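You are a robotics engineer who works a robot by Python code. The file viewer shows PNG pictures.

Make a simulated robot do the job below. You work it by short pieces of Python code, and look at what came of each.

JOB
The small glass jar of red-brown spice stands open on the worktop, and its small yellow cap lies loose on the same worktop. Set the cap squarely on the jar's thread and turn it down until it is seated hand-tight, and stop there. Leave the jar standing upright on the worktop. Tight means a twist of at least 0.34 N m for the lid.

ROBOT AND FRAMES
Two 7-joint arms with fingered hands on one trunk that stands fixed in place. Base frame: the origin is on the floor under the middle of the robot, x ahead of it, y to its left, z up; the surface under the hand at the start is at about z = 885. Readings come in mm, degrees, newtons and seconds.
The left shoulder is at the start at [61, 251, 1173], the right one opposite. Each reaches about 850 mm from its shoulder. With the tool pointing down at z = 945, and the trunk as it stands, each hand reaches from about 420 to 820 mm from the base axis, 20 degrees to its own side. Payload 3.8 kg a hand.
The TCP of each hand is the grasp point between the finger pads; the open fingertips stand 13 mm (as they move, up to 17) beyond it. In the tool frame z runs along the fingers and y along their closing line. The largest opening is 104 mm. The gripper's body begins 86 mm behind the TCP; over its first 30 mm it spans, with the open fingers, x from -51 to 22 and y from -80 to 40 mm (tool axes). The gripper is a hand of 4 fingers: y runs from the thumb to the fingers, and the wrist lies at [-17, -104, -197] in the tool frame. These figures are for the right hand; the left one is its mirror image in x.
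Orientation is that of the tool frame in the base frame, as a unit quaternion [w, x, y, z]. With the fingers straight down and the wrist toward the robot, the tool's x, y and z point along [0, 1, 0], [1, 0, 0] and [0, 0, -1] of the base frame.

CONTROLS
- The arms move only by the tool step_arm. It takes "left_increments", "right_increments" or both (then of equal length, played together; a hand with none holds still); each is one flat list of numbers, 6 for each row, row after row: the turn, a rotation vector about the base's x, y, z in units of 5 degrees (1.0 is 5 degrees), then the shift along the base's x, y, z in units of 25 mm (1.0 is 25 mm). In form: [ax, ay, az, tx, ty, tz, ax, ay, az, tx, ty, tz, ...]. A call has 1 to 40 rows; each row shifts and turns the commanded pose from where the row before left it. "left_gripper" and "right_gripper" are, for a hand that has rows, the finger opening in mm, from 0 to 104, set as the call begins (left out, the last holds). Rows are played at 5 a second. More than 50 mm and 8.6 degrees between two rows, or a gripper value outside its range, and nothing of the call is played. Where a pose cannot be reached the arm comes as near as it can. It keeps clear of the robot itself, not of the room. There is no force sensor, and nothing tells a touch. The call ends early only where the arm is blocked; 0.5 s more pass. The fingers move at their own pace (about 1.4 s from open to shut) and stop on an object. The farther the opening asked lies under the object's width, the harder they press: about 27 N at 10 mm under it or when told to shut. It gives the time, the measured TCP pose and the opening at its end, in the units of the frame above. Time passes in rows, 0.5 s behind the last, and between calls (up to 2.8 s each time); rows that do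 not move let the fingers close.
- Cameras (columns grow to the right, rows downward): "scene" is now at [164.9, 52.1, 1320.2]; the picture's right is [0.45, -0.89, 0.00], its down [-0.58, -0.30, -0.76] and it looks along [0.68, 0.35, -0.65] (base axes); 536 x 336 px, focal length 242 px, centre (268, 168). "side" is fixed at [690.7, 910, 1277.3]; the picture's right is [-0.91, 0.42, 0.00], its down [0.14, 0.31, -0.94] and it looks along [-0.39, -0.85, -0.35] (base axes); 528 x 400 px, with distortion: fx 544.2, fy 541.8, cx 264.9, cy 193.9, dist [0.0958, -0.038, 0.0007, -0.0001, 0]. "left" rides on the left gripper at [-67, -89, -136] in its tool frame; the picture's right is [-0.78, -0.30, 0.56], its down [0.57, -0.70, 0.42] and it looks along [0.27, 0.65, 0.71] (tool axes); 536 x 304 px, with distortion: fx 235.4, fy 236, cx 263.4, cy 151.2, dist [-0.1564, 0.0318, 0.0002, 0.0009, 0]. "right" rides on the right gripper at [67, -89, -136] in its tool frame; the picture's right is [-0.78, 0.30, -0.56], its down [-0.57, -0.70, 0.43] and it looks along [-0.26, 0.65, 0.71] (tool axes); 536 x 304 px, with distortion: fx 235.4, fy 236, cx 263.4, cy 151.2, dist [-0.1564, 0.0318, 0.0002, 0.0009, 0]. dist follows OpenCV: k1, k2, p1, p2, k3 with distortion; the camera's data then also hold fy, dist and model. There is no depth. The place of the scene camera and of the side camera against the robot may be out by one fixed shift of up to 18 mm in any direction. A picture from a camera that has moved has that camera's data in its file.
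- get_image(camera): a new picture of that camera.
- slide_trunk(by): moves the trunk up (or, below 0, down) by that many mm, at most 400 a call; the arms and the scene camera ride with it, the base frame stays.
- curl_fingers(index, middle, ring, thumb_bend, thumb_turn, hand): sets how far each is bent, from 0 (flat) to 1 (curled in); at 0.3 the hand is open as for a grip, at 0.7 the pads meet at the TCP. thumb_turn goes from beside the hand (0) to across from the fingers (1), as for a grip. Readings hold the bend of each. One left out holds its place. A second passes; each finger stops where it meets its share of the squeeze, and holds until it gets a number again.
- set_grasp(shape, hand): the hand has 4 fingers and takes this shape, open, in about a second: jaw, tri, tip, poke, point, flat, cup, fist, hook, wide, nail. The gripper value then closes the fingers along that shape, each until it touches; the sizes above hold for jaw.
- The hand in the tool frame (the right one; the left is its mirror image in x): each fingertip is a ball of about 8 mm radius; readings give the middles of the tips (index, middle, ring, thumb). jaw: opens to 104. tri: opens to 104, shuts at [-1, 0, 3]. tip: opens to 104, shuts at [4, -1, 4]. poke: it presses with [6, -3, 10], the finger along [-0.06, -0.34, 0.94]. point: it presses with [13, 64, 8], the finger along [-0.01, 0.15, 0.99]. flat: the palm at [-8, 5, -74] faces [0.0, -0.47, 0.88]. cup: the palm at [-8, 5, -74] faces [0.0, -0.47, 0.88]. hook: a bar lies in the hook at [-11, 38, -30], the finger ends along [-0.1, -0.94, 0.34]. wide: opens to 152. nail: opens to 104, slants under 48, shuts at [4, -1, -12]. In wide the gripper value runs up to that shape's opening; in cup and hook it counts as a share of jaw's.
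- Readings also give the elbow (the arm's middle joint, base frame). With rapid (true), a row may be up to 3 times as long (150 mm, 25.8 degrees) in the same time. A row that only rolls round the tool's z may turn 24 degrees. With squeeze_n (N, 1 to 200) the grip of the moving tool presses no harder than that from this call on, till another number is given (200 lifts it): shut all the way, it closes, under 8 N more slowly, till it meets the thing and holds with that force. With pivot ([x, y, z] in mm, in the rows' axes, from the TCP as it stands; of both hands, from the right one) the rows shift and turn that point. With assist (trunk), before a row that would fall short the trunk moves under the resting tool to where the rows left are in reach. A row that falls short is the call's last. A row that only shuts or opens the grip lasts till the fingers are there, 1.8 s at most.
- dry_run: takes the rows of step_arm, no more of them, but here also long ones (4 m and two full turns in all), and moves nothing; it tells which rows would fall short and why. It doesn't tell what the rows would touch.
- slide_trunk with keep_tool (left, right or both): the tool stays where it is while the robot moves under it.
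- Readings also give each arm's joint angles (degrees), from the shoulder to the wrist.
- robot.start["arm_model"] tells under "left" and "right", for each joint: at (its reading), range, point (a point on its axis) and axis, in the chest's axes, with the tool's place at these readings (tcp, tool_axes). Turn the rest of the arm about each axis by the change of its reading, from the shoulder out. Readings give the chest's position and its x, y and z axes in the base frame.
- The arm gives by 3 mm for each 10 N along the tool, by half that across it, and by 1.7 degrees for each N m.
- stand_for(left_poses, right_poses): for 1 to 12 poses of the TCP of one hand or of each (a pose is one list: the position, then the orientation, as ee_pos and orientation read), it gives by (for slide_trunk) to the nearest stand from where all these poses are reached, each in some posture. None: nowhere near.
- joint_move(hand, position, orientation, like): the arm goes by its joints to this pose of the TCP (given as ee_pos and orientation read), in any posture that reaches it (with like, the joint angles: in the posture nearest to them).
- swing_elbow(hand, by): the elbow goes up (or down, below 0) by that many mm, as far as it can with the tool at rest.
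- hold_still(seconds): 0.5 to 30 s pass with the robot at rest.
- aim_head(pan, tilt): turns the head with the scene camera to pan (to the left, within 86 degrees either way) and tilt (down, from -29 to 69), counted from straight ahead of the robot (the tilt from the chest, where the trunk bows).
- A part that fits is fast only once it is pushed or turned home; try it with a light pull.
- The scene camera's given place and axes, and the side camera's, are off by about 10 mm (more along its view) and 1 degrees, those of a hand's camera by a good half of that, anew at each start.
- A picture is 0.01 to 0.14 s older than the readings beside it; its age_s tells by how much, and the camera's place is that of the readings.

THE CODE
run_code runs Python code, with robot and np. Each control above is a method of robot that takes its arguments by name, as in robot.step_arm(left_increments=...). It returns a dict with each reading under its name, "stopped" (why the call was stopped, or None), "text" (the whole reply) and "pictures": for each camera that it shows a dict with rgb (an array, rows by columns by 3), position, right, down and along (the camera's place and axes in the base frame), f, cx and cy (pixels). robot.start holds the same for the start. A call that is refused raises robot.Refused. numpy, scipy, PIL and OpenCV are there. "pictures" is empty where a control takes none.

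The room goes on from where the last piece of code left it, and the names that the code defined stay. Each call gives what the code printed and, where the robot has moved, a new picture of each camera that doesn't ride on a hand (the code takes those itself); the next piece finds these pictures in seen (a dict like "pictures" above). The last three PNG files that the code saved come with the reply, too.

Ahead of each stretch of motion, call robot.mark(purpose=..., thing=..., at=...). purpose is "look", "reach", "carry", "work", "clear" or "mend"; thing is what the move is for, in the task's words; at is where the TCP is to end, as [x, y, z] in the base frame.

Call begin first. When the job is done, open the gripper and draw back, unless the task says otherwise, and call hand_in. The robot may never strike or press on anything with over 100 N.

Request:
begin()

```text
The code runs in /workdir/runs/start0.
t: 0.0
left_ee_pos: [319.2, 451.9, 1101.7]
left_orientation: [0.0, 0.707, 0.707, -0.001]
left_opening: 103.9
left_shape: jaw
left_bend: [0.3, 0.3, 0.3, 0.3, 0.98]
left_fingertips: [[-11.9, 60.0, 3.1], [11.4, 59.7, 3.6], [34.1, 59.9, 0.6], [0.1, -59.8, 1.2]]
left_joint angles: [-1.9, 64.8, 59.9, 135.0, 85.4, -110.4, 23.8]
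left_elbow: [58.2, 551.6, 1058.5]
right_ee_pos: [517.9, 38.0, 1204.9]
right_orientation: [0.0, 0.707, 0.707, -0.001]
right_opening: 103.5
right_shape: jaw
right_bend: [0.3, 0.3, 0.3, 0.3, 0.98]
right_fingertips: [[11.9, 59.3, 2.3], [-10.8, 60.5, 4.0], [-35.3, 58.7, -0.2], [0.4, -60.1, 1.3]]
right_joint angles: [118.2, 6.2, -75.1, 85.2, -106.5, 101.4, -104.6]
right_elbow: [357.5, -256.6, 1300.8]
trunk travel left (down, up): [-325.0, 431.0]
chest position: [43.9, 3.0, 1174.2]
chest axes: [[0.9937, -0.0004, -0.1125], [0.0002, 1.0, -0.0016], [0.1125, 0.0015, 0.9937]]
head pan, tilt: [27.0, 40.3]
at 0 s; pictures: scene, side
```

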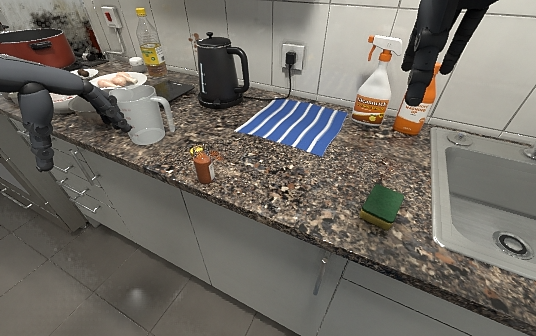

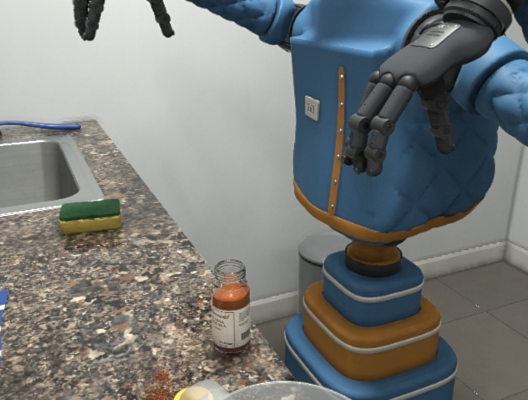

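```python
import numpy as np, cv2, json
from PIL import Image
print(robot.start.keys())
for k,v in robot.start.items():
    if k not in ('pictures','text'): print(k, v)
P0=robot.start['pictures']
for c in P0: print(c,{k:v for k,v in P0[c].items() if k!='rgb'})
def crop(p,x0,y0,x1,y1,s,name):
    im=Image.fromarray(p['rgb'][y0:y1,x0:x1]).resize(((x1-x0)*s,(y1-y0)*s),Image.BICUBIC); im.save(name)
crop(P0['scene'],160,120,250,200,10,'a.png')
crop(P0['side'],130,240,290,400,6,'b.png')
L=robot.get_image(camera='left'); print(L.keys())
R=robot.get_image(camera='right')
```

```text
dict_keys(['stopped', 'text', 't', 'left_ee_pos', 'left_orientation', 'left_opening', 'left_shape', 'left_bend', 'left_fingertips', 'left_joint angles', 'left_elbow', 'right_ee_pos', 'right_orientation', 'right_opening', 'right_shape', 'right_bend', 'right_fingertips', 'right_joint angles', 'right_elbow', 'trunk travel left (down, up)', 'chest position', 'chest axes', 'head pan, tilt', 'pictures', 'arm_model'])
stopped None
t 0.0
left_ee_pos [319.2, 451.9, 1101.7]
left_orientation [0.0, 0.707, 0.707, -0.001]
left_opening 103.9
left_shape jaw
left_bend [0.3, 0.3, 0.3, 0.3, 0.98]
left_fingertips [[-11.9, 60.0, 3.1], [11.4, 59.7, 3.6], [34.1, 59.9, 0.6], [0.1, -59.8, 1.2]]
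left_joint angles [-1.9, 64.8, 59.9, 135.0, 85.4, -110.4, 23.8]
left_elbow [58.2, 551.6, 1058.5]
right_ee_pos [517.9, 38.0, 1204.9]
right_orientation [0.0, 0.707, 0.707, -0.001]
right_opening 103.5
right_shape jaw
right_bend [0.3, 0.3, 0.3, 0.3, 0.98]
right_fingertips [[11.9, 59.3, 2.3], [-10.8, 60.5, 4.0], [-35.3, 58.7, -0.2], [0.4, -60.1, 1.3]]
right_joint angles [118.2, 6.2, -75.1, 85.2, -106.5, 101.4, -104.6]
right_elbow [357.5, -256.6, 1300.8]
trunk travel left (down, up) [-325.0, 431.0]
chest position [43.9, 3.0, 1174.2]
chest axes [[0.9937, -0.0004, -0.1125], [0.0002, 1.0, -0.0016], [0.1125, 0.0015, 0.9937]]
head pan, tilt [27.0, 40.3]
arm_model {'left': {'at': [-1.9, 64.81, 59.92, 134.99, 85.45, -110.45, 23.85], 'range': [[-66.0, 170.0], [-23.0, 147.0], [-147.0, 147.0], [2.0, 144.0], [-164.0, 164.0], [-115.0, 115.0], [-172.0, 172.0]], 'point': [[16.5, 179.8, 0.9], [16.5, 248.8, 1.0], [15.2, 336.4, -40.0], [27.8, 551.6, -113.0], [74.7, 542.0, -25.5], [151.7, 465.0, 145.0], [189.6, 465.1, 105.2]], 'axis': [[0.0002, -1.0, -0.0016], [0.9995, 0.0002, -0.0303], [0.0131, -0.9056, 0.424], [0.8512, -0.2124, -0.4799], [-0.3803, 0.3806, -0.8429], [-0.293, -0.914, -0.2805], [-0.6891, -0.0015, 0.7247]], 'slides': [False, False, False, False, False, False, False], 'tcp': [277.9, 448.6, -38.3], 'tool_axes': [[0.0, 1.0, 0.0021], [0.9935, -0.0002, 0.1142], [0.1142, 0.0021, -0.9935]]}, 'right': {'at': [118.19, 6.22, -75.08, 85.21, -106.5, 101.43, -104.64], 'range': [[-66.0, 170.0], [-23.0, 147.0], [-147.0, 147.0], [2.0, 144.0], [-164.0, 164.0], [-115.0, 115.0], [-172.0, 172.0]], 'point': [[16.6, -183.5, 0.3], [16.6, -252.5, 0.2], [101.2, -263.0, 45.9], [297.7, -259.2, 160.6], [327.7, -174.5, 203.9], [336.4, 17.3, 267.9], [374.3, 17.4, 228.0]], 'axis': [[0.0002, -1.0, -0.0016], [0.4749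, 0.0014, -0.88], [0.8749, -0.1089, 0.472], [-0.4834, -0.2573, 0.8367], [0.0429, 0.9477, 0.3162], [-0.7011, 0.254, -0.6663], [0.6892, 0.0014, -0.7246]], 'slides': [False, False, False, False, False, False, False], 'tcp': [462.6, 34.4, 84.6], 'tool_axes': [[0.0, 1.0, 0.002], [0.9934, -0.0002, 0.1143], [0.1143, 0.002, -0.9934]]}}
scene {'position': array([ 164.9,   52.1, 1320.2]), 'right': array([ 4.545e-01, -8.907e-01,  1.000e-04]), 'down': array([-0.5787, -0.2954, -0.7601]), 'along': array([ 0.6771,  0.3454, -0.6498]), 'f': 241.9, 'cx': 268.0, 'cy': 168.0, 'age_s': 0.018}
right {'position': array([ 429.1,  104.9, 1341.5]), 'right': array([ 0.2956, -0.7752,  0.5582]), 'down': array([-0.7029, -0.5722, -0.4225]), 'along': array([ 0.647 , -0.2674, -0.7141]), 'f': 235.4, 'cx': 263.4, 'cy': 151.2, 'fy': 236.0, 'dist': array([-0.1564,  0.0318,  0.0002,  0.0009,  0.    ]), 'model': 'radial', 'age_s': 0.038}
left {'position': array([ 232. ,  385.4, 1239.3]), 'right': array([-0.2964, -0.7766, -0.5559]), 'down': array([-0.7023,  0.5717, -0.4242]), 'along': array([ 0.6472,  0.2647, -0.7148]), 'f': 235.4, 'cx': 263.4, 'cy': 151.2, 'fy': 236.0, 'dist': array([-0.1564,  0.0318,  0.0002,  0.0009,  0.    ]), 'model': 'radial', 'age_s': 0.019}
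side {'position': array([ 690.7,  910. , 1277.3]), 'right': array([-0.9096,  0.4154,  0.    ]), 'down': array([ 0.1437,  0.3146, -0.9383]), 'along': array([-0.3898, -0.8535, -0.3459]), 'f': 544.2, 'cx': 264.9, 'cy': 193.9, 'fy': 541.8, 'dist': array([ 0.0958, -0.038 ,  0.0007, -0.0001,  0.    ]), 'model': 'radial', 'age_s': 0.114}
dict_keys(['stopped', 'text', 'taken', 'pictures'])
at 0 s; pictures: a.png, b.png
```

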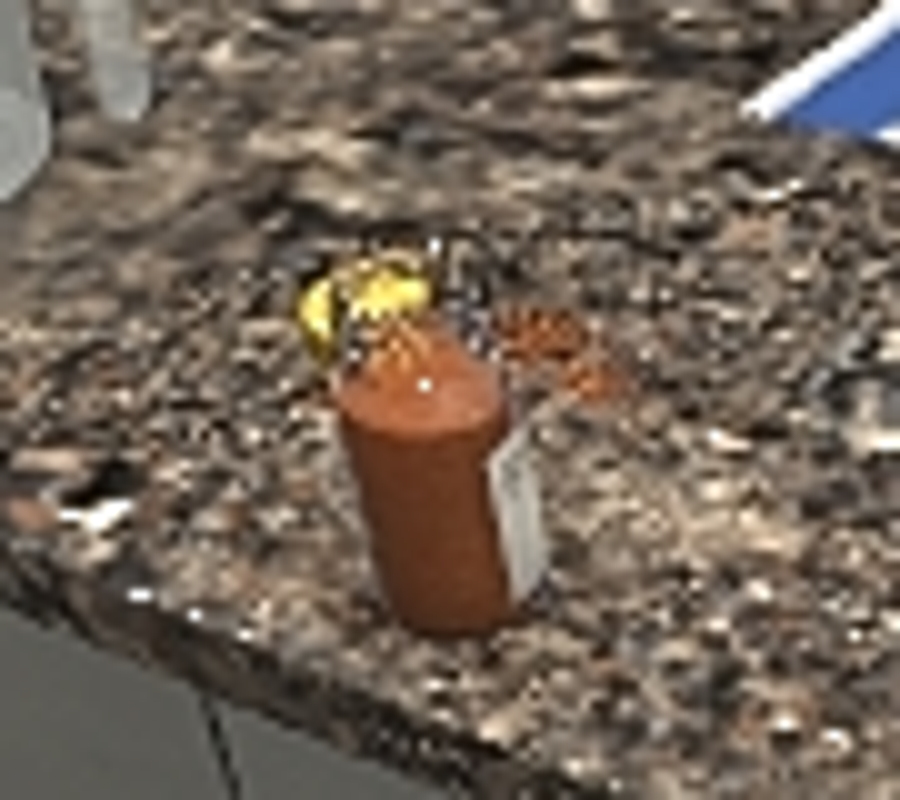

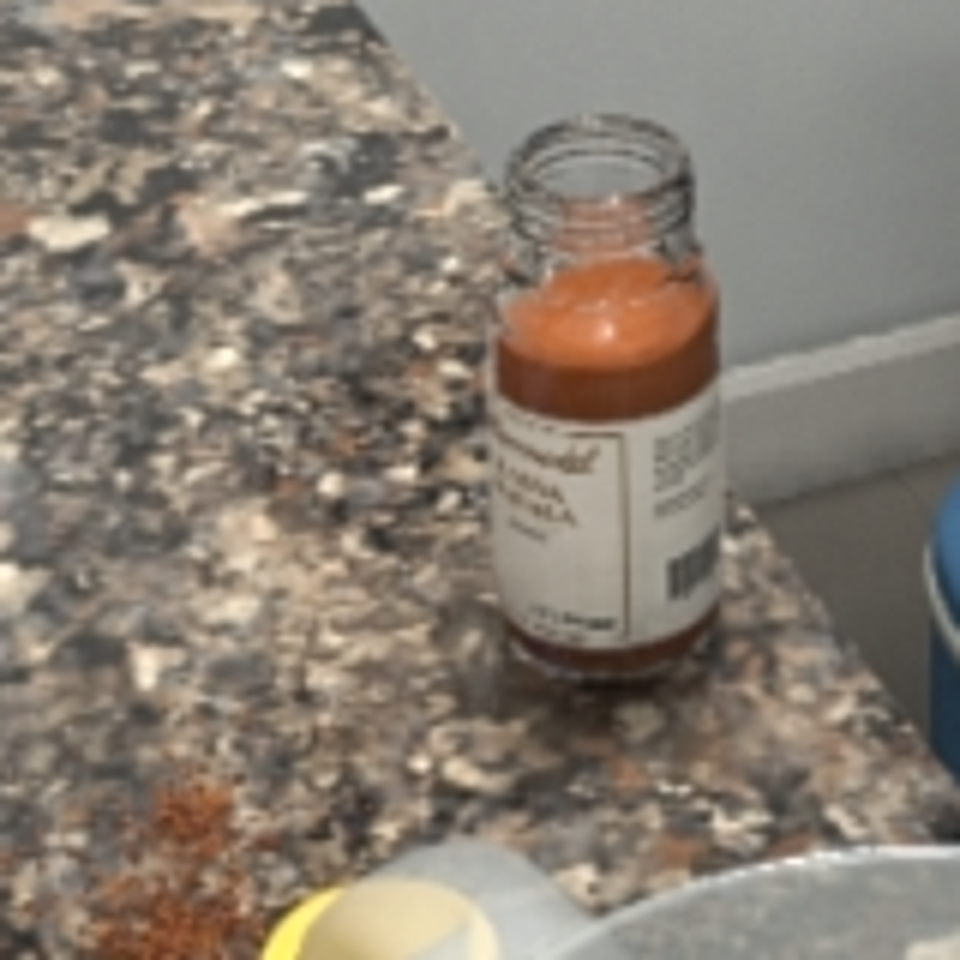

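```python
def save(p,name,s=2):
    im=Image.fromarray(p['rgb']); im.resize((im.width*s,im.height*s),Image.BICUBIC).save(name)
save(P0['left'],'a.png',3); save(P0['right'],'b.png',3); save(P0['scene'],'c.png',3)
```

```text
at 0 s; pictures: a.png, b.png, c.png
```

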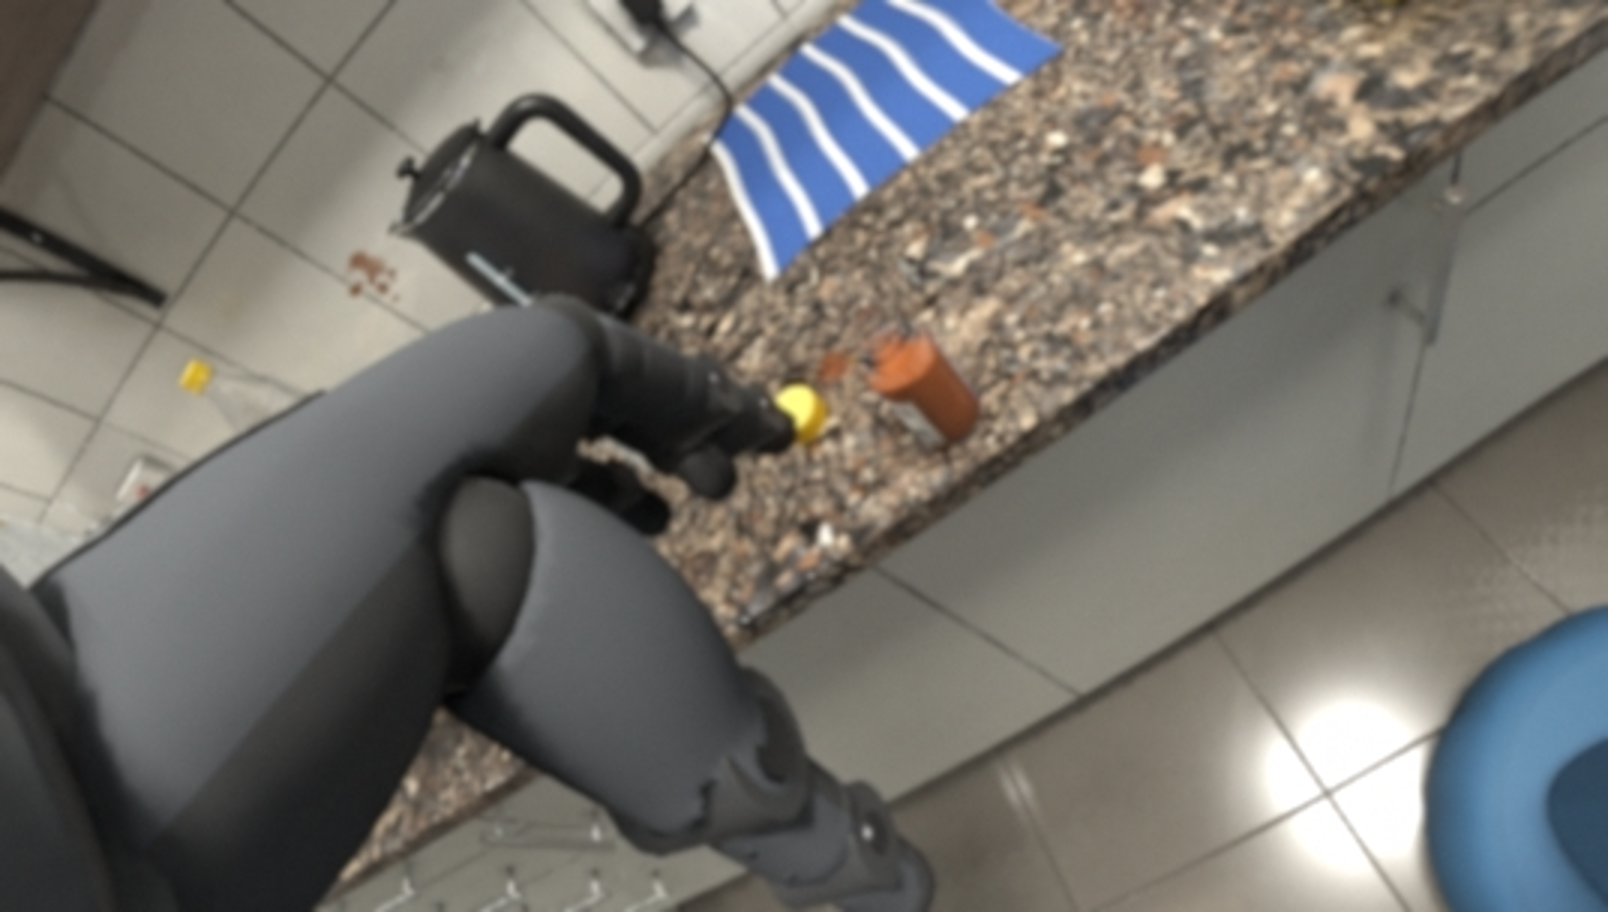

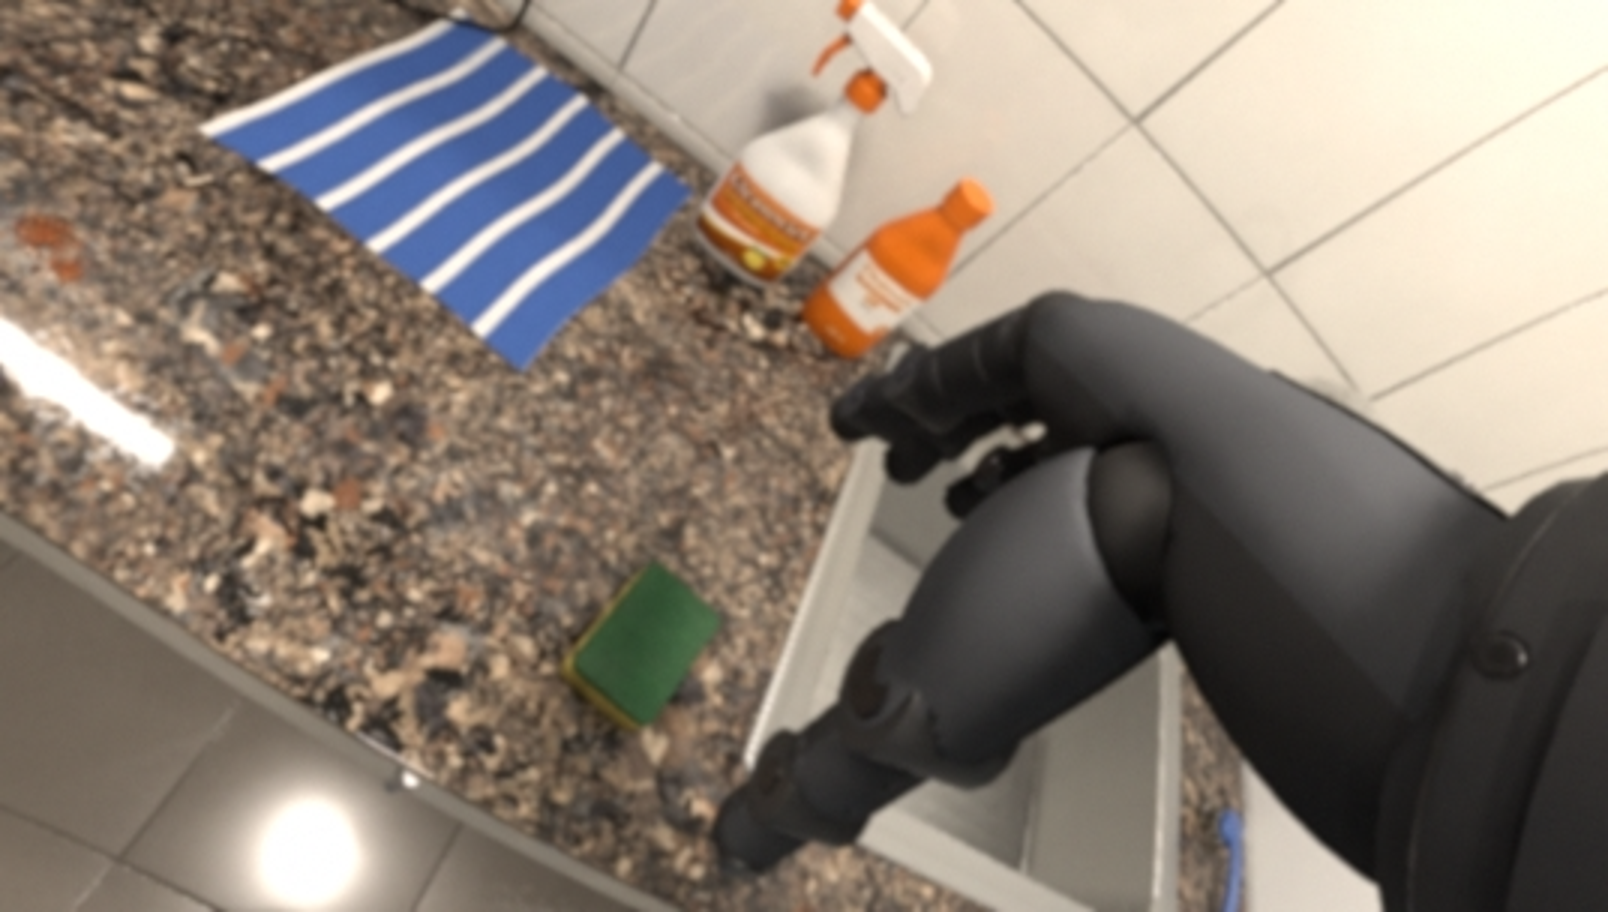

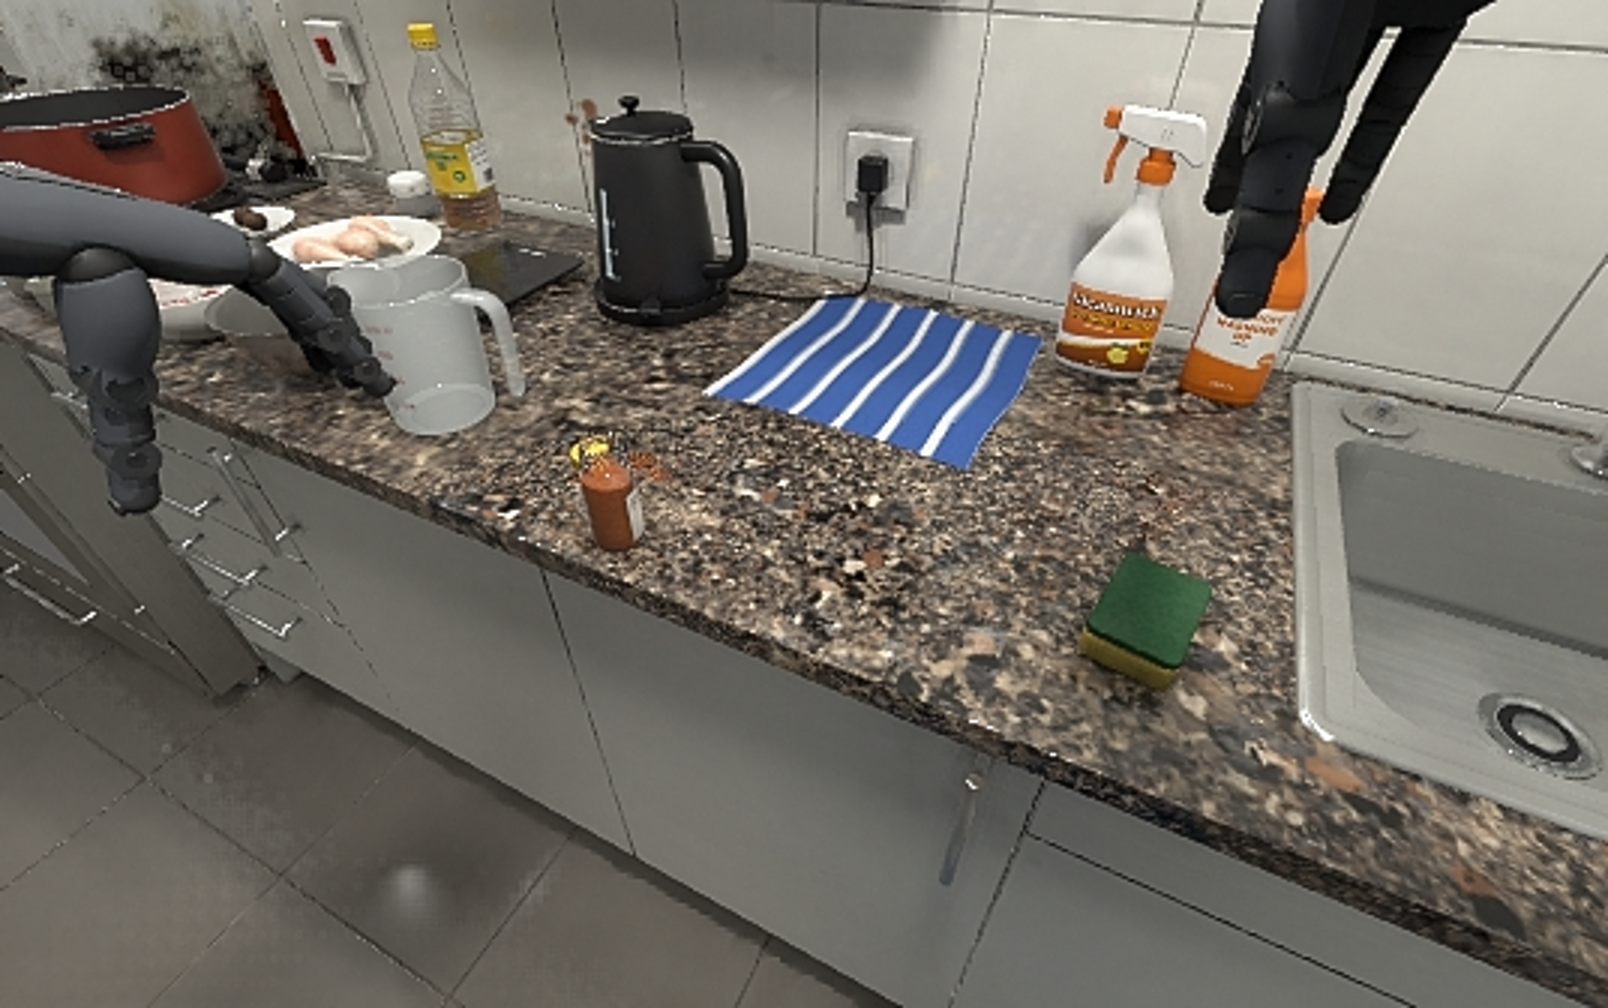

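```python
from scipy.spatial.transform import Rotation as Rot
from scipy.optimize import least_squares
def KD(p):
    K=np.array([[p['f'],0,p['cx']],[0,p.get('fy',p['f']),p['cy']],[0,0,1.]])
    D=np.array(p.get('dist',np.zeros(5)),float)
    return K,D
def camR(p):
    M=np.array([p['right'],p['down'],p['along']],float).T
    u,s,vt=np.linalg.svd(M); return u@vt
def ray(p,u,v):
    K,D=KD(p)
    xy=cv2.undistortPointsIter(np.array([[[u,v]]],float),K,D,None,None,(3,100,1e-9))[0,0]
    d=camR(p)@np.array([xy[0],xy[1],1]); return np.array(p['position'],float),d/np.linalg.norm(d)
def onz(p,u,v,z):
    o,d=ray(p,u,v); return o+d*(z-o[2])/d[2]
def proj(p,X):
    K,D=KD(p); X=np.atleast_2d(X).astype(float)
    Xc=(X-np.array(p['position']))@camR(p)
    return cv2.projectPoints(Xc,np.zeros(3),np.zeros(3),K,D)[0][:,0]
def tri(rs):
    A=np.zeros((3,3));b=np.zeros(3)
    for o,d in rs:
        M=np.eye(3)-np.outer(d,d);A+=M;b+=M@o
    X=np.linalg.solve(A,b)
    return X,[np.linalg.norm(np.cross(X-o,d)) for o,d in rs]
np.set_printoptions(precision=1,suppress=True)
S,D_,Lc,Rc=P0['scene'],P0['side'],P0['left'],P0['right']
# cap
print('cap scene',onz(S,196.3,150.5,895),'left',onz(Lc,267,137,895),'side',onz(D_,193,398,900))
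print(tri([ray(S,196.3,150.3),ray(Lc,266.5,136),ray(D_,193,399)]))
# jar: spice top centre
print('spice',tri([ray(S,202,159.3),ray(D_,231,292.5),ray(Lc,301,122.5)]))
print('jar mouth',tri([ray(S,201.3,148.5),ray(D_,229.8,267)]))
print('jar base',onz(S,206,178,885),onz(D_,231.5,346,885),onz(Lc,317,139,885))
# cloth corners
print(tri([ray(S,235,131),ray(Lc,257,92),ray(Rc,67.5,43.3)]))
print(tri([ray(S,322.5,156),ray(Lc,354.5,15.5),ray(Rc,174,123)]))
print('jug base',onz(S,147,136,885),'handle',onz(S,172,130,910))
for u,v in[(100,153),(182,181),(300,230),(500,320)]: print('edge',onz(S,u,v,885))
for u,v in[(110,138),(165,220),(262,335)]: print('edge',onz(D_,u,v,885))
crop(Lc,235,90,345,170,9,'a.png')
crop(S,90,70,250,200,6,'b.png')
```

```text
cap scene [582.5 503.  895. ] left [570.  493.2 895. ] side [572.2 480.2 900. ]
(array([571.4, 490.4, 904.4]), [np.float64(2.4726834816452103), np.float64(5.365295636059661), np.float64(4.109321837766091)])
spice (array([499.1, 406.2, 955.2]), [np.float64(3.6968832847232638), np.float64(5.559767425726383), np.float64(8.456320517205175)])
jar mouth (array([500.8, 398. , 989.2]), [np.float64(0.6497987637908303), np.float64(0.6497987637909026)])
jar base [507.8 410.8 885. ] [500.5 398.8 885. ] [498.  409.9 885. ]
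(array([764. , 478. , 865.1]), [np.float64(9.018620959821575), np.float64(4.103761622806952), np.float64(6.851267340216201)])
(array([752.3, 163.1, 874.5]), [np.float64(4.927135959016494), np.float64(4.8497559223782085), np.float64(4.649331040159645)])
jug base [581.9 709.8 885. ] handle [619.4 628.5 910. ]
edge [451.8 761.4 885. ]
edge [470.1 459.3 885. ]
edge [468.3 130.4 885. ]
edge [ 454.2 -216.   885. ]
edge [ 458.7 -665.1  885. ]
edge [473.4  -7.7 885. ]
edge [458.9 393.9 885. ]
at 0 s; pictures: a.png, b.png
```

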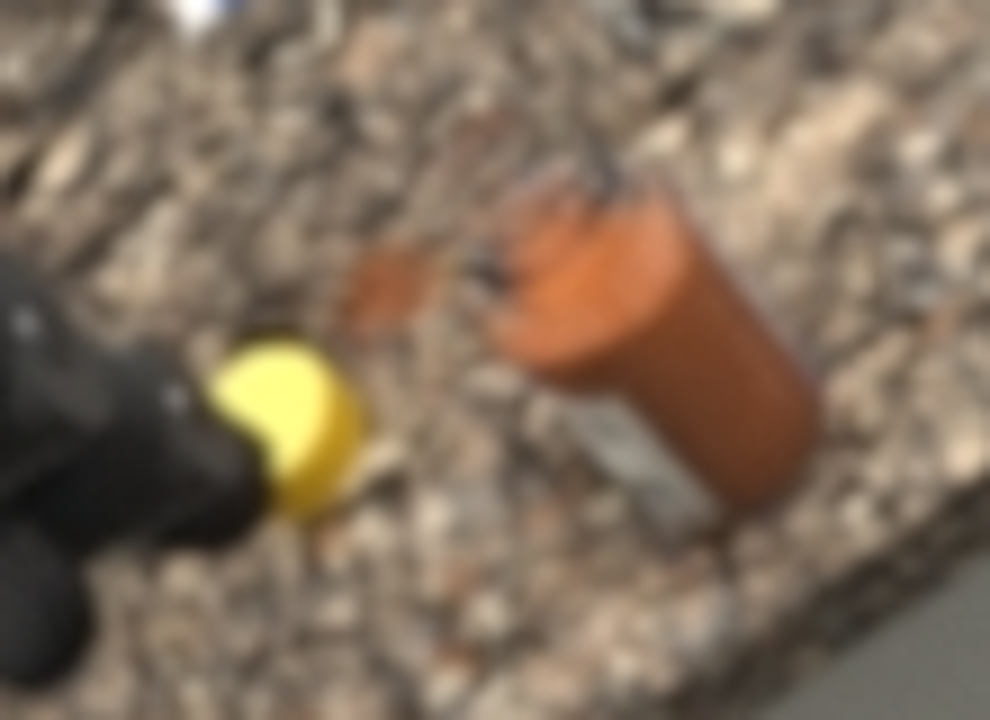

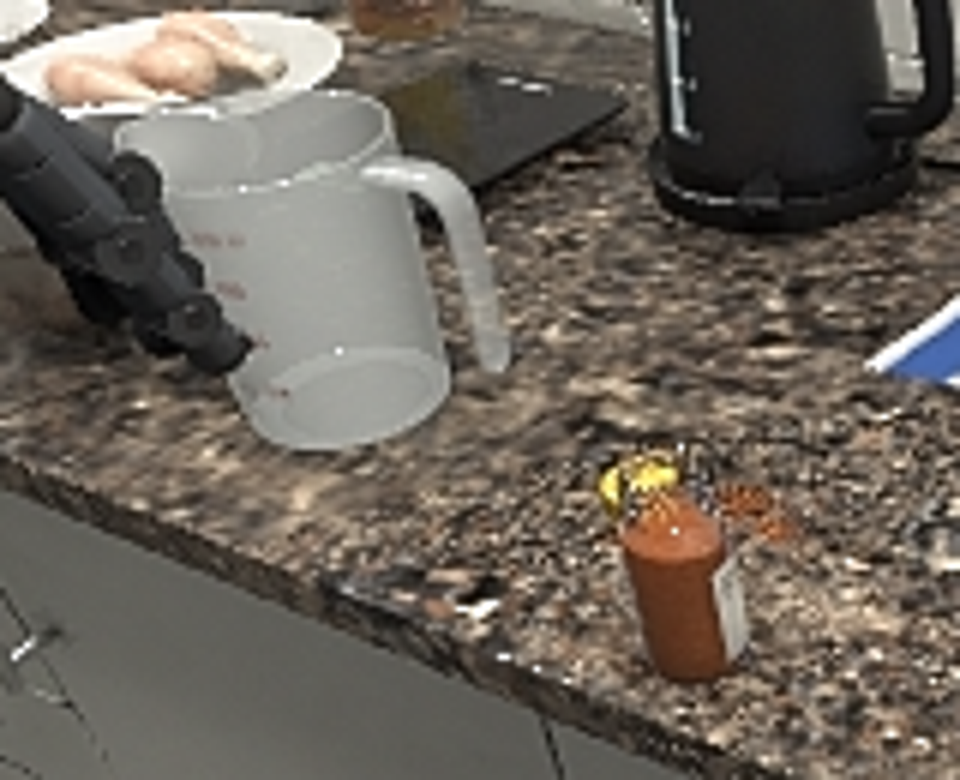

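```python
def q2R(q): return Rot.from_quat([q[1],q[2],q[3],q[0]]).as_matrix()
def R2q(R):
    q=Rot.from_matrix(R).as_quat(); return [float(q[3]),float(q[0]),float(q[1]),float(q[2])]
def Rz(a): return Rot.from_euler('z',a,degrees=True).as_matrix()
Rdown=np.array([[0,1,0],[1,0,0],[0,0,-1.]]).T
def Ldown(yaw): return Rz(yaw)@Rdown
def Rside(head,pitch=0):
    z=np.array([np.cos(np.radians(head))*np.cos(np.radians(pitch)),np.sin(np.radians(head))*np.cos(np.radians(pitch)),-np.sin(np.radians(pitch))])
    y=np.cross(z,[0,0,1]);y/=np.linalg.norm(y);x=np.cross(y,z)
    return np.array([x,y,z]).T
def pose(p,R): return [float(a) for a in p]+R2q(R)
for h in (60,75,90,100):
    r=robot.stand_for(right_poses=[pose([500,402,940],Rside(h))]); print(h,r['text'])
for y in (120,90,60,30,0,-30,-60,-90,-120,-150,180):
    r=robot.stand_for(left_poses=[pose([500,402,990],Ldown(y))]); print(y,r['text'])
```

```text
60 by: None
75 by: None
90 by: None
100 by: -300.0
120 by: 0.0
90 by: 0.0
60 by: 0.0
30 by: 0.0
0 by: 0.0
-30 by: 0.0
-60 by: 0.0
-90 by: -100.0
-120 by: -100.0
-150 by: -100.0
180 by: -200.0
at 0 s; pictures: scene, side
```

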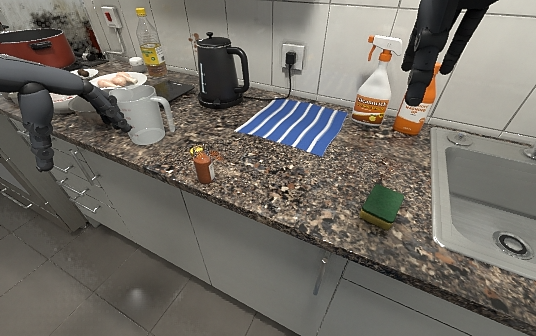

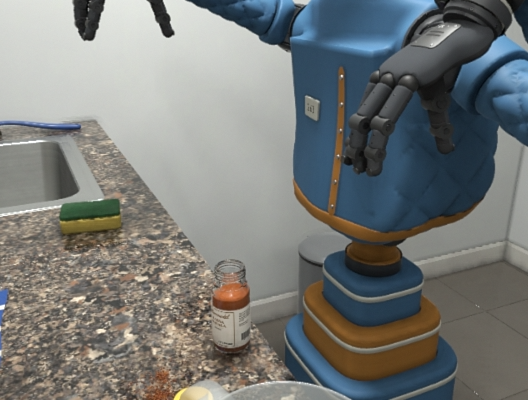

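```python
for pit in (0,15,30,45):
    out=[]
    for h in (60,75,85,95,105,115,130):
        r=robot.stand_for(right_poses=[pose([500,402,940],Rside(h,pit))]); out.append((h,r['by']))
    print(pit,out)
def rows_to(p0,R0,p1,R1,n=1):
    rv=Rot.from_matrix(R1@R0.T).as_rotvec(degrees=True)/5/n
    t=(np.array(p1,float)-np.array(p0,float))/25/n
    return [float(a) for a in list(rv)+list(t)]*n
st=robot.start
r=robot.dry_run(right_increments=rows_to(st['right_ee_pos'],q2R(st['right_orientation']),[500,402,940],Rside(90),20)); print(r['text'])
```

```text
0 [(60, None), (75, None), (85, None), (95, -300.0), (105, -300.0), (115, -300.0), (130, -300.0)]
15 [(60, None), (75, None), (85, None), (95, -300.0), (105, -300.0), (115, -300.0), (130, -300.0)]
30 [(60, None), (75, None), (85, None), (95, None), (105, -200.0), (115, -300.0), (130, None)]
45 [(60, None), (75, None), (85, None), (95, None), (105, None), (115, None), (130, None)]
right hand would fall short: row 15, 16, 17, 18, 19, 20 (row 15: joint 5 at its end (1 is at the shoulder); short by 15.0 mm and 3.0 degrees; the last pose is in reach with the trunk moved by -150.0 mm; with assist the robot looks for a place from which the rows are in reach)
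right fingertips at the last pose, as now bent (base frame): [[557.0, 404.0, 953.0], [558.0, 405.0, 930.0], [557.0, 401.0, 906.0], [438.0, 402.0, 941.0]]
at 0 s; pictures: scene, side
```

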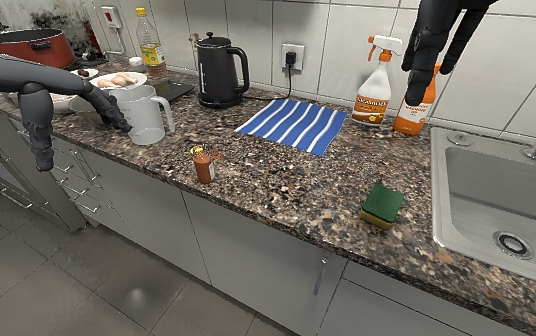

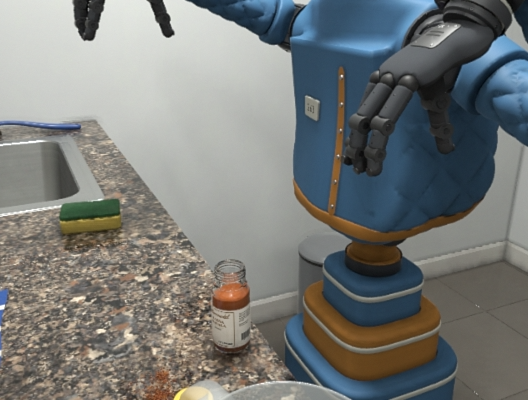

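```python
AM=robot.start['arm_model']
def fk_chest(h,q,pts=False):
    m=AM[h]; R=np.eye(3); t=np.zeros(3); P=[]
    for i in range(7):
        a=np.array(m['axis'][i]);a=a/np.linalg.norm(a);p=np.array(m['point'][i])
        P.append(R@p+t)
        Ri=Rot.from_rotvec(a*np.radians(q[i]-m['at'][i])).as_matrix()
        t=R@(p-Ri@p)+t; R=R@Ri
    T=np.array(m['tool_axes']).T
    u,s,vt=np.linalg.svd(T);T=u@vt
    if pts: return R@np.array(m['tcp'])+t,R@T,np.array(P)
    return R@np.array(m['tcp'])+t,R@T
C0=np.array(st['chest position']); CA0=np.array(st['chest axes']).T
def fk(h,q,C=C0,CA=CA0,pts=False):
    o=fk_chest(h,q,True)
    if pts: return C+CA@o[0],CA@o[1],C+o[2]@CA.T
    return C+CA@o[0],CA@o[1]
for h in ('left','right'):
    print(fk(h,AM[h]['at'],pts=True))
def ik(h,p,R,q0,C=C0,CA=CA0,w=0.02,marg=2):
    rg=np.array(AM[h]['range']);lo=rg[:,0]+marg;hi=rg[:,1]-marg
    q0=np.clip(q0,lo+1e-3,hi-1e-3)
    def f(q):
        pp,RR=fk(h,q,C,CA)
        return np.r_[pp-p,Rot.from_matrix(RR@R.T).as_rotvec(degrees=True)*4,w*(q-q0)]
    s=least_squares(f,q0,bounds=(lo,hi))
    return s.x,np.linalg.norm(s.fun[:3]),np.linalg.norm(s.fun[3:6])/4
rng=np.random.default_rng(0)
for dz in (0,-150,-300):
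  for hd in (75,90,105,120):
    res=[]
    for q0 in ([70,-15,-60,30,0,0,0],[70,-15,-60,30,-100,60,-100],[70,-15,-60,30,100,-60,100],[70,-15,-60,30,-140,30,-140]):
        q,e,er=ik('right',np.array([500,402,940.]),Rside(hd),np.array(q0,float),C0+[0,0,dz])
        res.append((e,er,q))
    print(dz,hd)
    for e,er,q in res: print('    ',round(e,1),round(er,1),q)
```

```text
(array([ 315.8,  451.4, 1104.2]), array([[ 0.,  1.,  0.],
       [ 1., -0.,  0.],
       [ 0.,  0., -1.]]), array([[  60.4,  182.8, 1173. ],
       [  60.5,  251.8, 1172.9],
       [  54.6,  339.3, 1132.2],
       [  58.9,  554.4, 1057.9],
       [ 115.4,  544.9, 1139.6],
       [ 211. ,  468.2, 1300.5],
       [ 244.2,  468.2, 1256.7]]))
(array([ 513.1,   37.3, 1206.2]), array([[ 0.,  1.,  0.],
       [ 1., -0.,  0.],
       [ 0.,  0., -1.]]), array([[  60.4, -180.5, 1172.9],
       [  60.4, -249.5, 1172.9],
       [ 149.6, -260. , 1208.8],
       [ 357.7, -256.1, 1300.7],
       [ 392.4, -171.3, 1340.2],
       [ 408.3,   20.6, 1402.5],
       [ 441.5,   20.6, 1358.6]]))
0 75
     47.3 5.4 [ 57.7 -21.  -90.   58.6 137.5  39.1   6.8]
     47.5 5.4 [  59.   -21.   -92.    58.2  -42.7  -39.6 -170. ]
     47.3 5.4 [ 57.7 -21.  -90.   58.6 137.5  39.1   6.8]
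     47.5 5.4 [  59.   -21.   -92.    58.2  -42.7  -39.6 -170. ]
0 90
     34.8 2.5 [ 60.8 -21.  -89.9  52.5 128.7  23.3  18.8]
     34.8 2.5 [  60.8  -21.   -90.    52.5  -51.3  -23.3 -161.2]
     34.8 2.5 [ 60.8 -21.  -90.   52.5 128.7  23.3  18.8]
     34.8 2.5 [  60.8  -21.   -90.    52.5  -51.3  -23.3 -161.2]
0 105
     35.3 2.9 [ 64.2 -21.  -89.9  45.7  79.8  10.2  70.4]
     35.3 2.9 [  64.2  -21.   -89.9   45.7 -100.3  -10.2 -109.6]
     35.3 2.9 [ 64.2 -21.  -90.   45.7  79.8  10.2  70.4]
     35.3 2.9 [  64.2  -21.   -89.9   45.7 -100.3  -10.2 -109.6]
0 120
     48.7 6.5 [ 63.4 -21.  -80.3  40.8 162.  -16.5 -20.5]
     47.6 9.3 [  60.3  -21.   -72.1   44.8  -56.1   15.  -170. ]
     48.7 6.5 [ 63.4 -21.  -80.3  40.8 162.  -16.5 -20.5]
     47.6 9.3 [  60.3  -21.   -72.1   44.8  -56.1   15.  -170. ]
-150 75
     36.1 5.2 [ 73.5 -21.  -84.3  70.7 -17.8 -47.  170. ]
     45.4 14.6 [ 103.1  -21.  -102.    73.  -162.    47.5    3.3]
     36.1 5.2 [ 73.5 -21.  -84.3  70.7 -17.8 -47.  170. ]
     45.4 14.6 [ 103.1  -21.  -102.    73.  -162.    47.5    3.3]
-150 90
     17.9 1.6 [ 75.1 -21.  -83.2  63.9 -15.3 -29.  170. ]
     24.4 10.1 [  69.9  -21.   -69.3   61.1 -162.    20.5  -55.7]
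     17.9 1.6 [ 75.1 -21.  -83.2  63.9 -15.3 -29.  170. ]
     24.4 10.1 [  69.9  -21.   -69.3   61.1 -162.    20.5  -55.7]
-150 105
     13.3 0.9 [ 78.4 -21.  -83.8  54.5 -11.   -6.9 170. ]
     12.7 0.6 [  82.3  -21.   -90.2   54.   -36.2   -8.5 -157. ]
     13.3 0.9 [ 78.4 -21.  -83.8  54.5 -11.   -6.9 170. ]
     12.7 0.6 [  82.2  -21.   -90.2   54.   -36.1   -8.5 -157.1]
-150 120
     26.6 3.3 [ 80.9 -21.  -83.8  46.4 162.  -13.1  -0.8]
     26.6 3.8 [  79.5  -21.   -80.7   47.2  -31.9   13.2 -170. ]
     26.6 3.3 [ 80.9 -21.  -83.8  46.4 162.  -13.2  -0.8]
     26.6 3.8 [  79.5  -21.   -80.7   47.2  -31.9   13.2 -170. ]
-300 75
     35.3 5.4 [ 99.9 -21.  -83.4  72.    7.8 -50.5 170. ]
     35.3 5.7 [ 112.7  -21.   -93.9   71.7 -162.    48.6    2.6]
     35.3 5.4 [ 99.9 -21.  -83.4  72.    7.9 -50.5 170. ]
     35.3 5.7 [ 112.7  -21.   -93.9   71.7 -162.    48.6    2.6]
-300 90
     15.7 1.4 [100.9 -21.  -85.   65.2  10.9 -32.6 170. ]
     15.0 3.3 [ 106.3  -21.   -89.    64.2 -162.    31.2   -8.3]
     15.7 1.4 [100.9 -21.  -85.   65.2  10.9 -32.6 170. ]
     15.0 3.3 [ 106.3  -21.   -89.    64.2 -162.    31.2   -8.4]
-300 105
     9.8 0.3 [103.3 -21.  -89.4  55.5  20.6  -9.1 165.7]
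     9.8 0.3 [ 103.4  -21.   -89.4   55.5 -159.5    9.1  -14.1]
     9.8 0.3 [103.4 -21.  -89.5  55.5  20.4  -9.1 166.1]
     9.8 0.3 [ 103.3  -21.   -89.4   55.5 -159.4    9.1  -14.2]
-300 120
     23.6 2.7 [101.3 -21.  -86.7  47.2 162.  -12.8  21. ]
     23.6 2.6 [ 102.7  -21.   -89.7   47.    -6.8   12.5 -167. ]
     23.6 2.7 [101.3 -21.  -86.7  47.2 162.  -12.8  21. ]
     23.6 2.6 [ 102.7  -21.   -89.6   47.    -6.9   12.5 -166.9]
at 0 s; pictures: none, as the robot has not moved
```

```python
import time
t0=time.time()
for hd in (95,105,115):
    out=[]
    for y in (340,360,370,380,390,400,410,420,430,440):
        r=robot.stand_for(right_poses=[pose([500,y,940],Rside(hd))]); out.append((y,r['by']))
    print(hd,out)
print(time.time()-t0)
for hd in (90,100,110):
  for y in (380,402,415,430):
    r=robot.dry_run(right_increments=rows_to(st['right_ee_pos'],q2R(st['right_orientation']),[500,y,940],Rside(hd),20)); print(hd,y,r['text'].split('\n')[0])
print(time.time()-t0)
```

```text
95 [(340, -200.0), (360, -200.0), (370, -200.0), (380, -300.0), (390, -300.0), (400, -300.0), (410, -200.0), (420, None), (430, None), (440, None)]
105 [(340, -200.0), (360, -300.0), (370, -300.0), (380, -300.0), (390, -300.0), (400, -300.0), (410, -300.0), (420, -300.0), (430, None), (440, None)]
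115 [(340, -300.0), (360, -300.0), (370, -300.0), (380, -300.0), (390, -300.0), (400, -300.0), (410, -300.0), (420, -300.0), (430, None), (440, None)]
1.9424080848693848
90 380 right hand would fall short: row 15, 16, 17, 18, 19, 20 (row 15: joint 5 at its end (1 is at the shoulder); short by 16.0 mm and 3.0 degrees; the last pose is in reach with the trunk moved by -50.0 mm; with assist the robot looks for a place from which the rows are in reach)
90 402 right hand would fall short: row 15, 16, 17, 18, 19, 20 (row 15: joint 5 at its end (1 is at the shoulder); short by 15.0 mm and 3.0 degrees; the last pose is in reach with the trunk moved by -150.0 mm; with assist the robot looks for a place from which the rows are in reach)
90 415 right hand would fall short: row 15, 16, 17, 18, 19, 20 (row 15: joint 5 at its end (1 is at the shoulder); short by 13.0 mm and 3.0 degrees; no clear posture reaches the last pose from here; with assist the robot looks for a place from which the rows are in reach)
90 430 right hand would fall short: row 15, 16, 17, 18, 19, 20 (row 15: joint 5 at its end (1 is at the shoulder); short by 16.0 mm and 3.0 degrees; no clear posture reaches the last pose from here; with assist the robot looks for a place from which the rows are in reach)
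100 380 right hand would fall short: row 20 (row 20: joint 2, 5 at its end (1 is at the shoulder); short by 22.0 mm and 5.0 degrees; the last pose is in reach with the trunk moved by -100.0 mm; with assist the robot looks for a place from which the rows are in reach)
100 402 right hand would fall short: row 19, 20 (row 19: the arm would meet the robot's body; short by 15.0 mm and 3.0 degrees; the last pose is in reach with the trunk moved by -100.0 mm; with assist the robot looks for a place from which the rows are in reach)
100 415 right hand would fall short: row 19, 20 (row 19: joint 2, 5 at its end (1 is at the shoulder); short by 23.0 mm and 4.0 degrees; the last pose is in reach with the trunk moved by -200.0 mm; with assist the robot looks for a place from which the rows are in reach)
100 430 right hand would fall short: row 18, 19, 20 (row 18: joint 2, 5 at its end (1 is at the shoulder); short by 11.0 mm and 2.0 degrees; no clear posture reaches the last pose from here; with assist the robot looks for a place from which the rows are in reach)
110 380 right hand would fall short: row 20 (row 20: joint 2 at its end (1 is at the shoulder); short by 18.0 mm and 4.0 degrees; the last pose is in reach with the trunk moved by -100.0 mm; with assist the robot looks for a place from which the rows are in reach)
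110 402 right hand would fall short: row 19, 20 (row 19: joint 2 at its end (1 is at the shoulder); short by 13.0 mm and 3.0 degrees; the last pose is in reach with the trunk moved by -150.0 mm; with assist the robot looks for a place from which the rows are in reach)
110 415 right hand would fall short: row 19, 20 (row 19: joint 2 at its end (1 is at the shoulder); short by 24.0 mm and 5.0 degrees; the last pose is in reach with the trunk moved by -200.0 mm; with assist the robot looks for a place from which the rows are in reach)
110 430 right hand would fall short: row 18, 19, 20 (row 18: joint 2 at its end (1 is at the shoulder); short by 12.0 mm and 2.0 degrees; no clear posture reaches the last pose from here; with assist the robot looks for a place from which the rows are in reach)
5.538177728652954
at 0 s; pictures: scene, side
```

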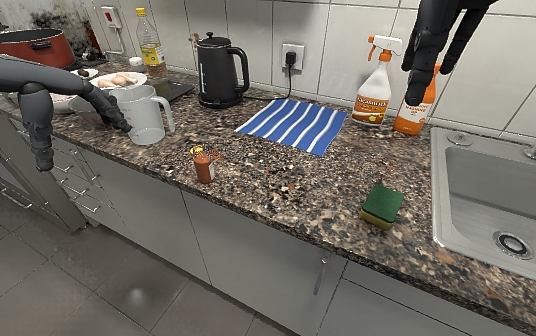

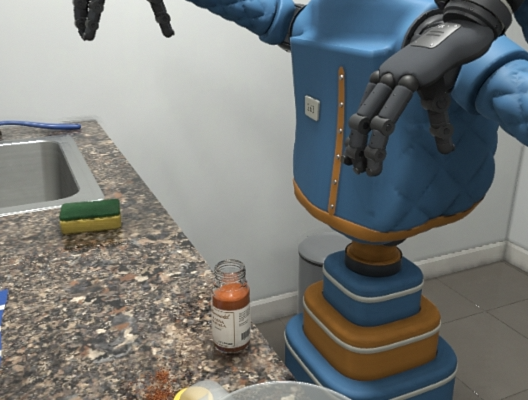

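```python
def ik_best(h,p,R,q0,C,CA=CA0,pref=None):
    rg=np.array(AM[h]['range']);lo=rg[:,0];hi=rg[:,1]
    def f(q):
        pp,RR=fk(h,q,C,CA)
        m=np.maximum(0,15-np.minimum(q-lo,hi-q))
        return np.r_[pp-p,Rot.from_matrix(RR@R.T).as_rotvec(degrees=True)*4,0.01*m,0.0005*(q-q0)]
    s=least_squares(f,q0)
    return s.x,np.linalg.norm(s.fun[:3]),np.min(np.minimum(s.x-lo,hi-s.x))
Coff=np.array([4.5,0.6,-1.5])
for dz in (-150,-200,-250):
  for pit in (8,15,22):
    for hd in (95,102,110):
        q,e,m=ik_best('right',np.array([500,402,938.]),Rside(hd,pit),np.array([85,-20,-90,55,-110,25,-90.]),C0+Coff+[0,0,dz])
        P=fk('right',q,C0+Coff+[0,0,dz],pts=True)[2]
        print(dz,pit,hd,round(e,1),round(m,1),q,'elbow',P[3],'wrist',P[5])
```

```text
-150 8 95 0.0 -8.0 [  66.   -27.2  -65.    58.4 -172.    26.1  -59. ] elbow [308.2 -77.9 893.6] wrist [413.2 196.7 948.8]
-150 8 102 0.0 -1.5 [  74.2  -24.5  -73.1   54.  -152.8   16.6  -64. ] elbow [329.  -89.4 923.5] wrist [438.8 187.6 948.8]
-150 8 110 0.0 -1.6 [  84.4  -24.6  -86.8   45.5  -72.1    5.4 -126.4] elbow [340.1 -88.1 965.1] wrist [469.2 181.2 948.8]
-150 15 95 0.0 -0.9 [  84.8  -23.9  -85.4   58.7 -163.2   28.5  -37.7] elbow [342.4 -91.2 967.5] wrist [412.9 199.5 972.8]
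-150 15 102 0.0 -0.3 [  87.8  -23.3  -88.4   54.4 -148.6   17.7  -48.3] elbow [346.2 -94.1 980.3] wrist [438.2 190.4 972.8]
-150 15 110 0.0 -1.7 [  89.1  -24.7  -89.4   46.2  -91.    10.  -105.5] elbow [343.4 -87.6 986.6] wrist [468.3 183.8 972.7]
-150 22 95 0.0 -2.0 [  92.3  -25.   -90.2   57.4 -149.8   31.   -43.5] elbow [ 343.9  -86.  1001.7] wrist [412.4 205.1 996.2]
-150 22 102 0.0 -1.4 [  92.   -24.4  -89.4   53.4 -134.6   22.4  -61.2] elbow [ 345.5  -88.8 1000.9] wrist [437.1 195.9 996.2]
-150 22 110 0.0 -2.6 [  92.5  -25.6  -89.6   45.5  -94.7   16.5 -102.8] elbow [ 342.2  -82.9 1003.2] wrist [466.4 189.1 996.1]
-200 8 95 0.0 -3.3 [  82.3  -24.1  -76.8   60.3 -167.3   28.3  -39. ] elbow [340.5 -90.8 909.7] wrist [413.1 196.7 948.8]
-200 8 102 0.0 -0.1 [  85.8  -23.1  -79.8   56.  -151.3   17.9  -49.7] elbow [346.2 -95.7 924.6] wrist [438.8 187.6 948.8]
-200 8 110 0.0 -0.8 [  92.4  -23.8  -88.8   47.9  -84.1    6.1 -105.3] elbow [347.4 -91.9 952.9] wrist [469.2 181.2 948.8]
-200 15 95 0.0 -0.6 [  96.   -23.6  -89.4   59.6 -154.2   28.8  -32.9] elbow [348.3 -92.6 970.5] wrist [412.9 199.5 972.8]
-200 15 102 0.0 -0.1 [  95.7  -23.1  -88.8   55.4 -139.2   19.2  -49.9] elbow [349.9 -95.4 969. ] wrist [438.2 190.4 972.8]
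-200 15 110 0.0 -1.3 [  96.1  -24.3  -89.3   47.4  -89.    12.4 -100.9] elbow [346.6 -89.4 970.8] wrist [468.3 183.8 972.7]
-200 22 95 0.0 -2.0 [  99.9  -25.   -89.4   57.4 -140.4   32.   -46. ] elbow [344.  -86.  989.6] wrist [412.4 205.1 996.2]
-200 22 102 0.0 -1.4 [  99.8  -24.4  -89.6   53.4 -124.8   23.7  -63.6] elbow [345.7 -88.8 988.9] wrist [437.1 195.9 996.2]
-200 22 110 0.0 -2.6 [  99.5  -25.6  -89.3   45.5  -88.3   18.9 -102.8] elbow [342.3 -82.9 987.1] wrist [466.4 189.1 996.1]
-250 8 95 0.0 -0.3 [  96.1  -23.3  -84.    60.2 -159.1   28.   -28.6] elbow [349.4 -94.5 923.8] wrist [413.1 196.7 948.8]
-250 8 102 0.0 0.4 [  98.9  -22.6  -87.7   55.9 -146.2   16.4  -36.8] elbow [350.9 -98.  935.8] wrist [438.8 187.6 948.8]
-250 8 110 0.0 -0.8 [  99.4  -23.8  -88.6   47.8  -80.6    8.5 -102.3] elbow [347.4 -91.7 937.5] wrist [469.3 181.2 948.8]
-250 15 95 0.0 -0.8 [ 103.9  -23.8  -89.    58.5 -143.8   28.8  -36. ] elbow [345.2 -91.6 959.6] wrist [412.9 199.5 972.8]
-250 15 102 0.0 -0.3 [ 103.5  -23.3  -89.1   54.3 -127.2   19.7  -54.2] elbow [346.8 -94.  957.8] wrist [438.2 190.4 972.8]
-250 15 110 0.0 -1.7 [ 102.9  -24.7  -88.9   46.1  -80.4   15.  -103.4] elbow [343.5 -87.4 954.4] wrist [468.3 183.8 972.7]
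-250 22 95 0.0 -2.4 [ 108.1  -25.4  -89.5   55.4 -129.2   31.6  -49.7] elbow [337.4 -83.9 978.6] wrist [412.4 205.1 996.2]
-250 22 102 0.0 -2.0 [ 107.4  -25.   -89.6   51.2 -112.4   24.4  -69. ] elbow [339.3 -86.  975.6] wrist [437.1 195.9 996.2]
-250 22 110 0.0 -3.5 [ 106.3  -26.5  -88.9   42.8  -78.3   21.7 -106.9] elbow [336.  -78.8 969.8] wrist [466.4 189.1 996.1]
at 0 s; pictures: none, as the robot has not moved
```

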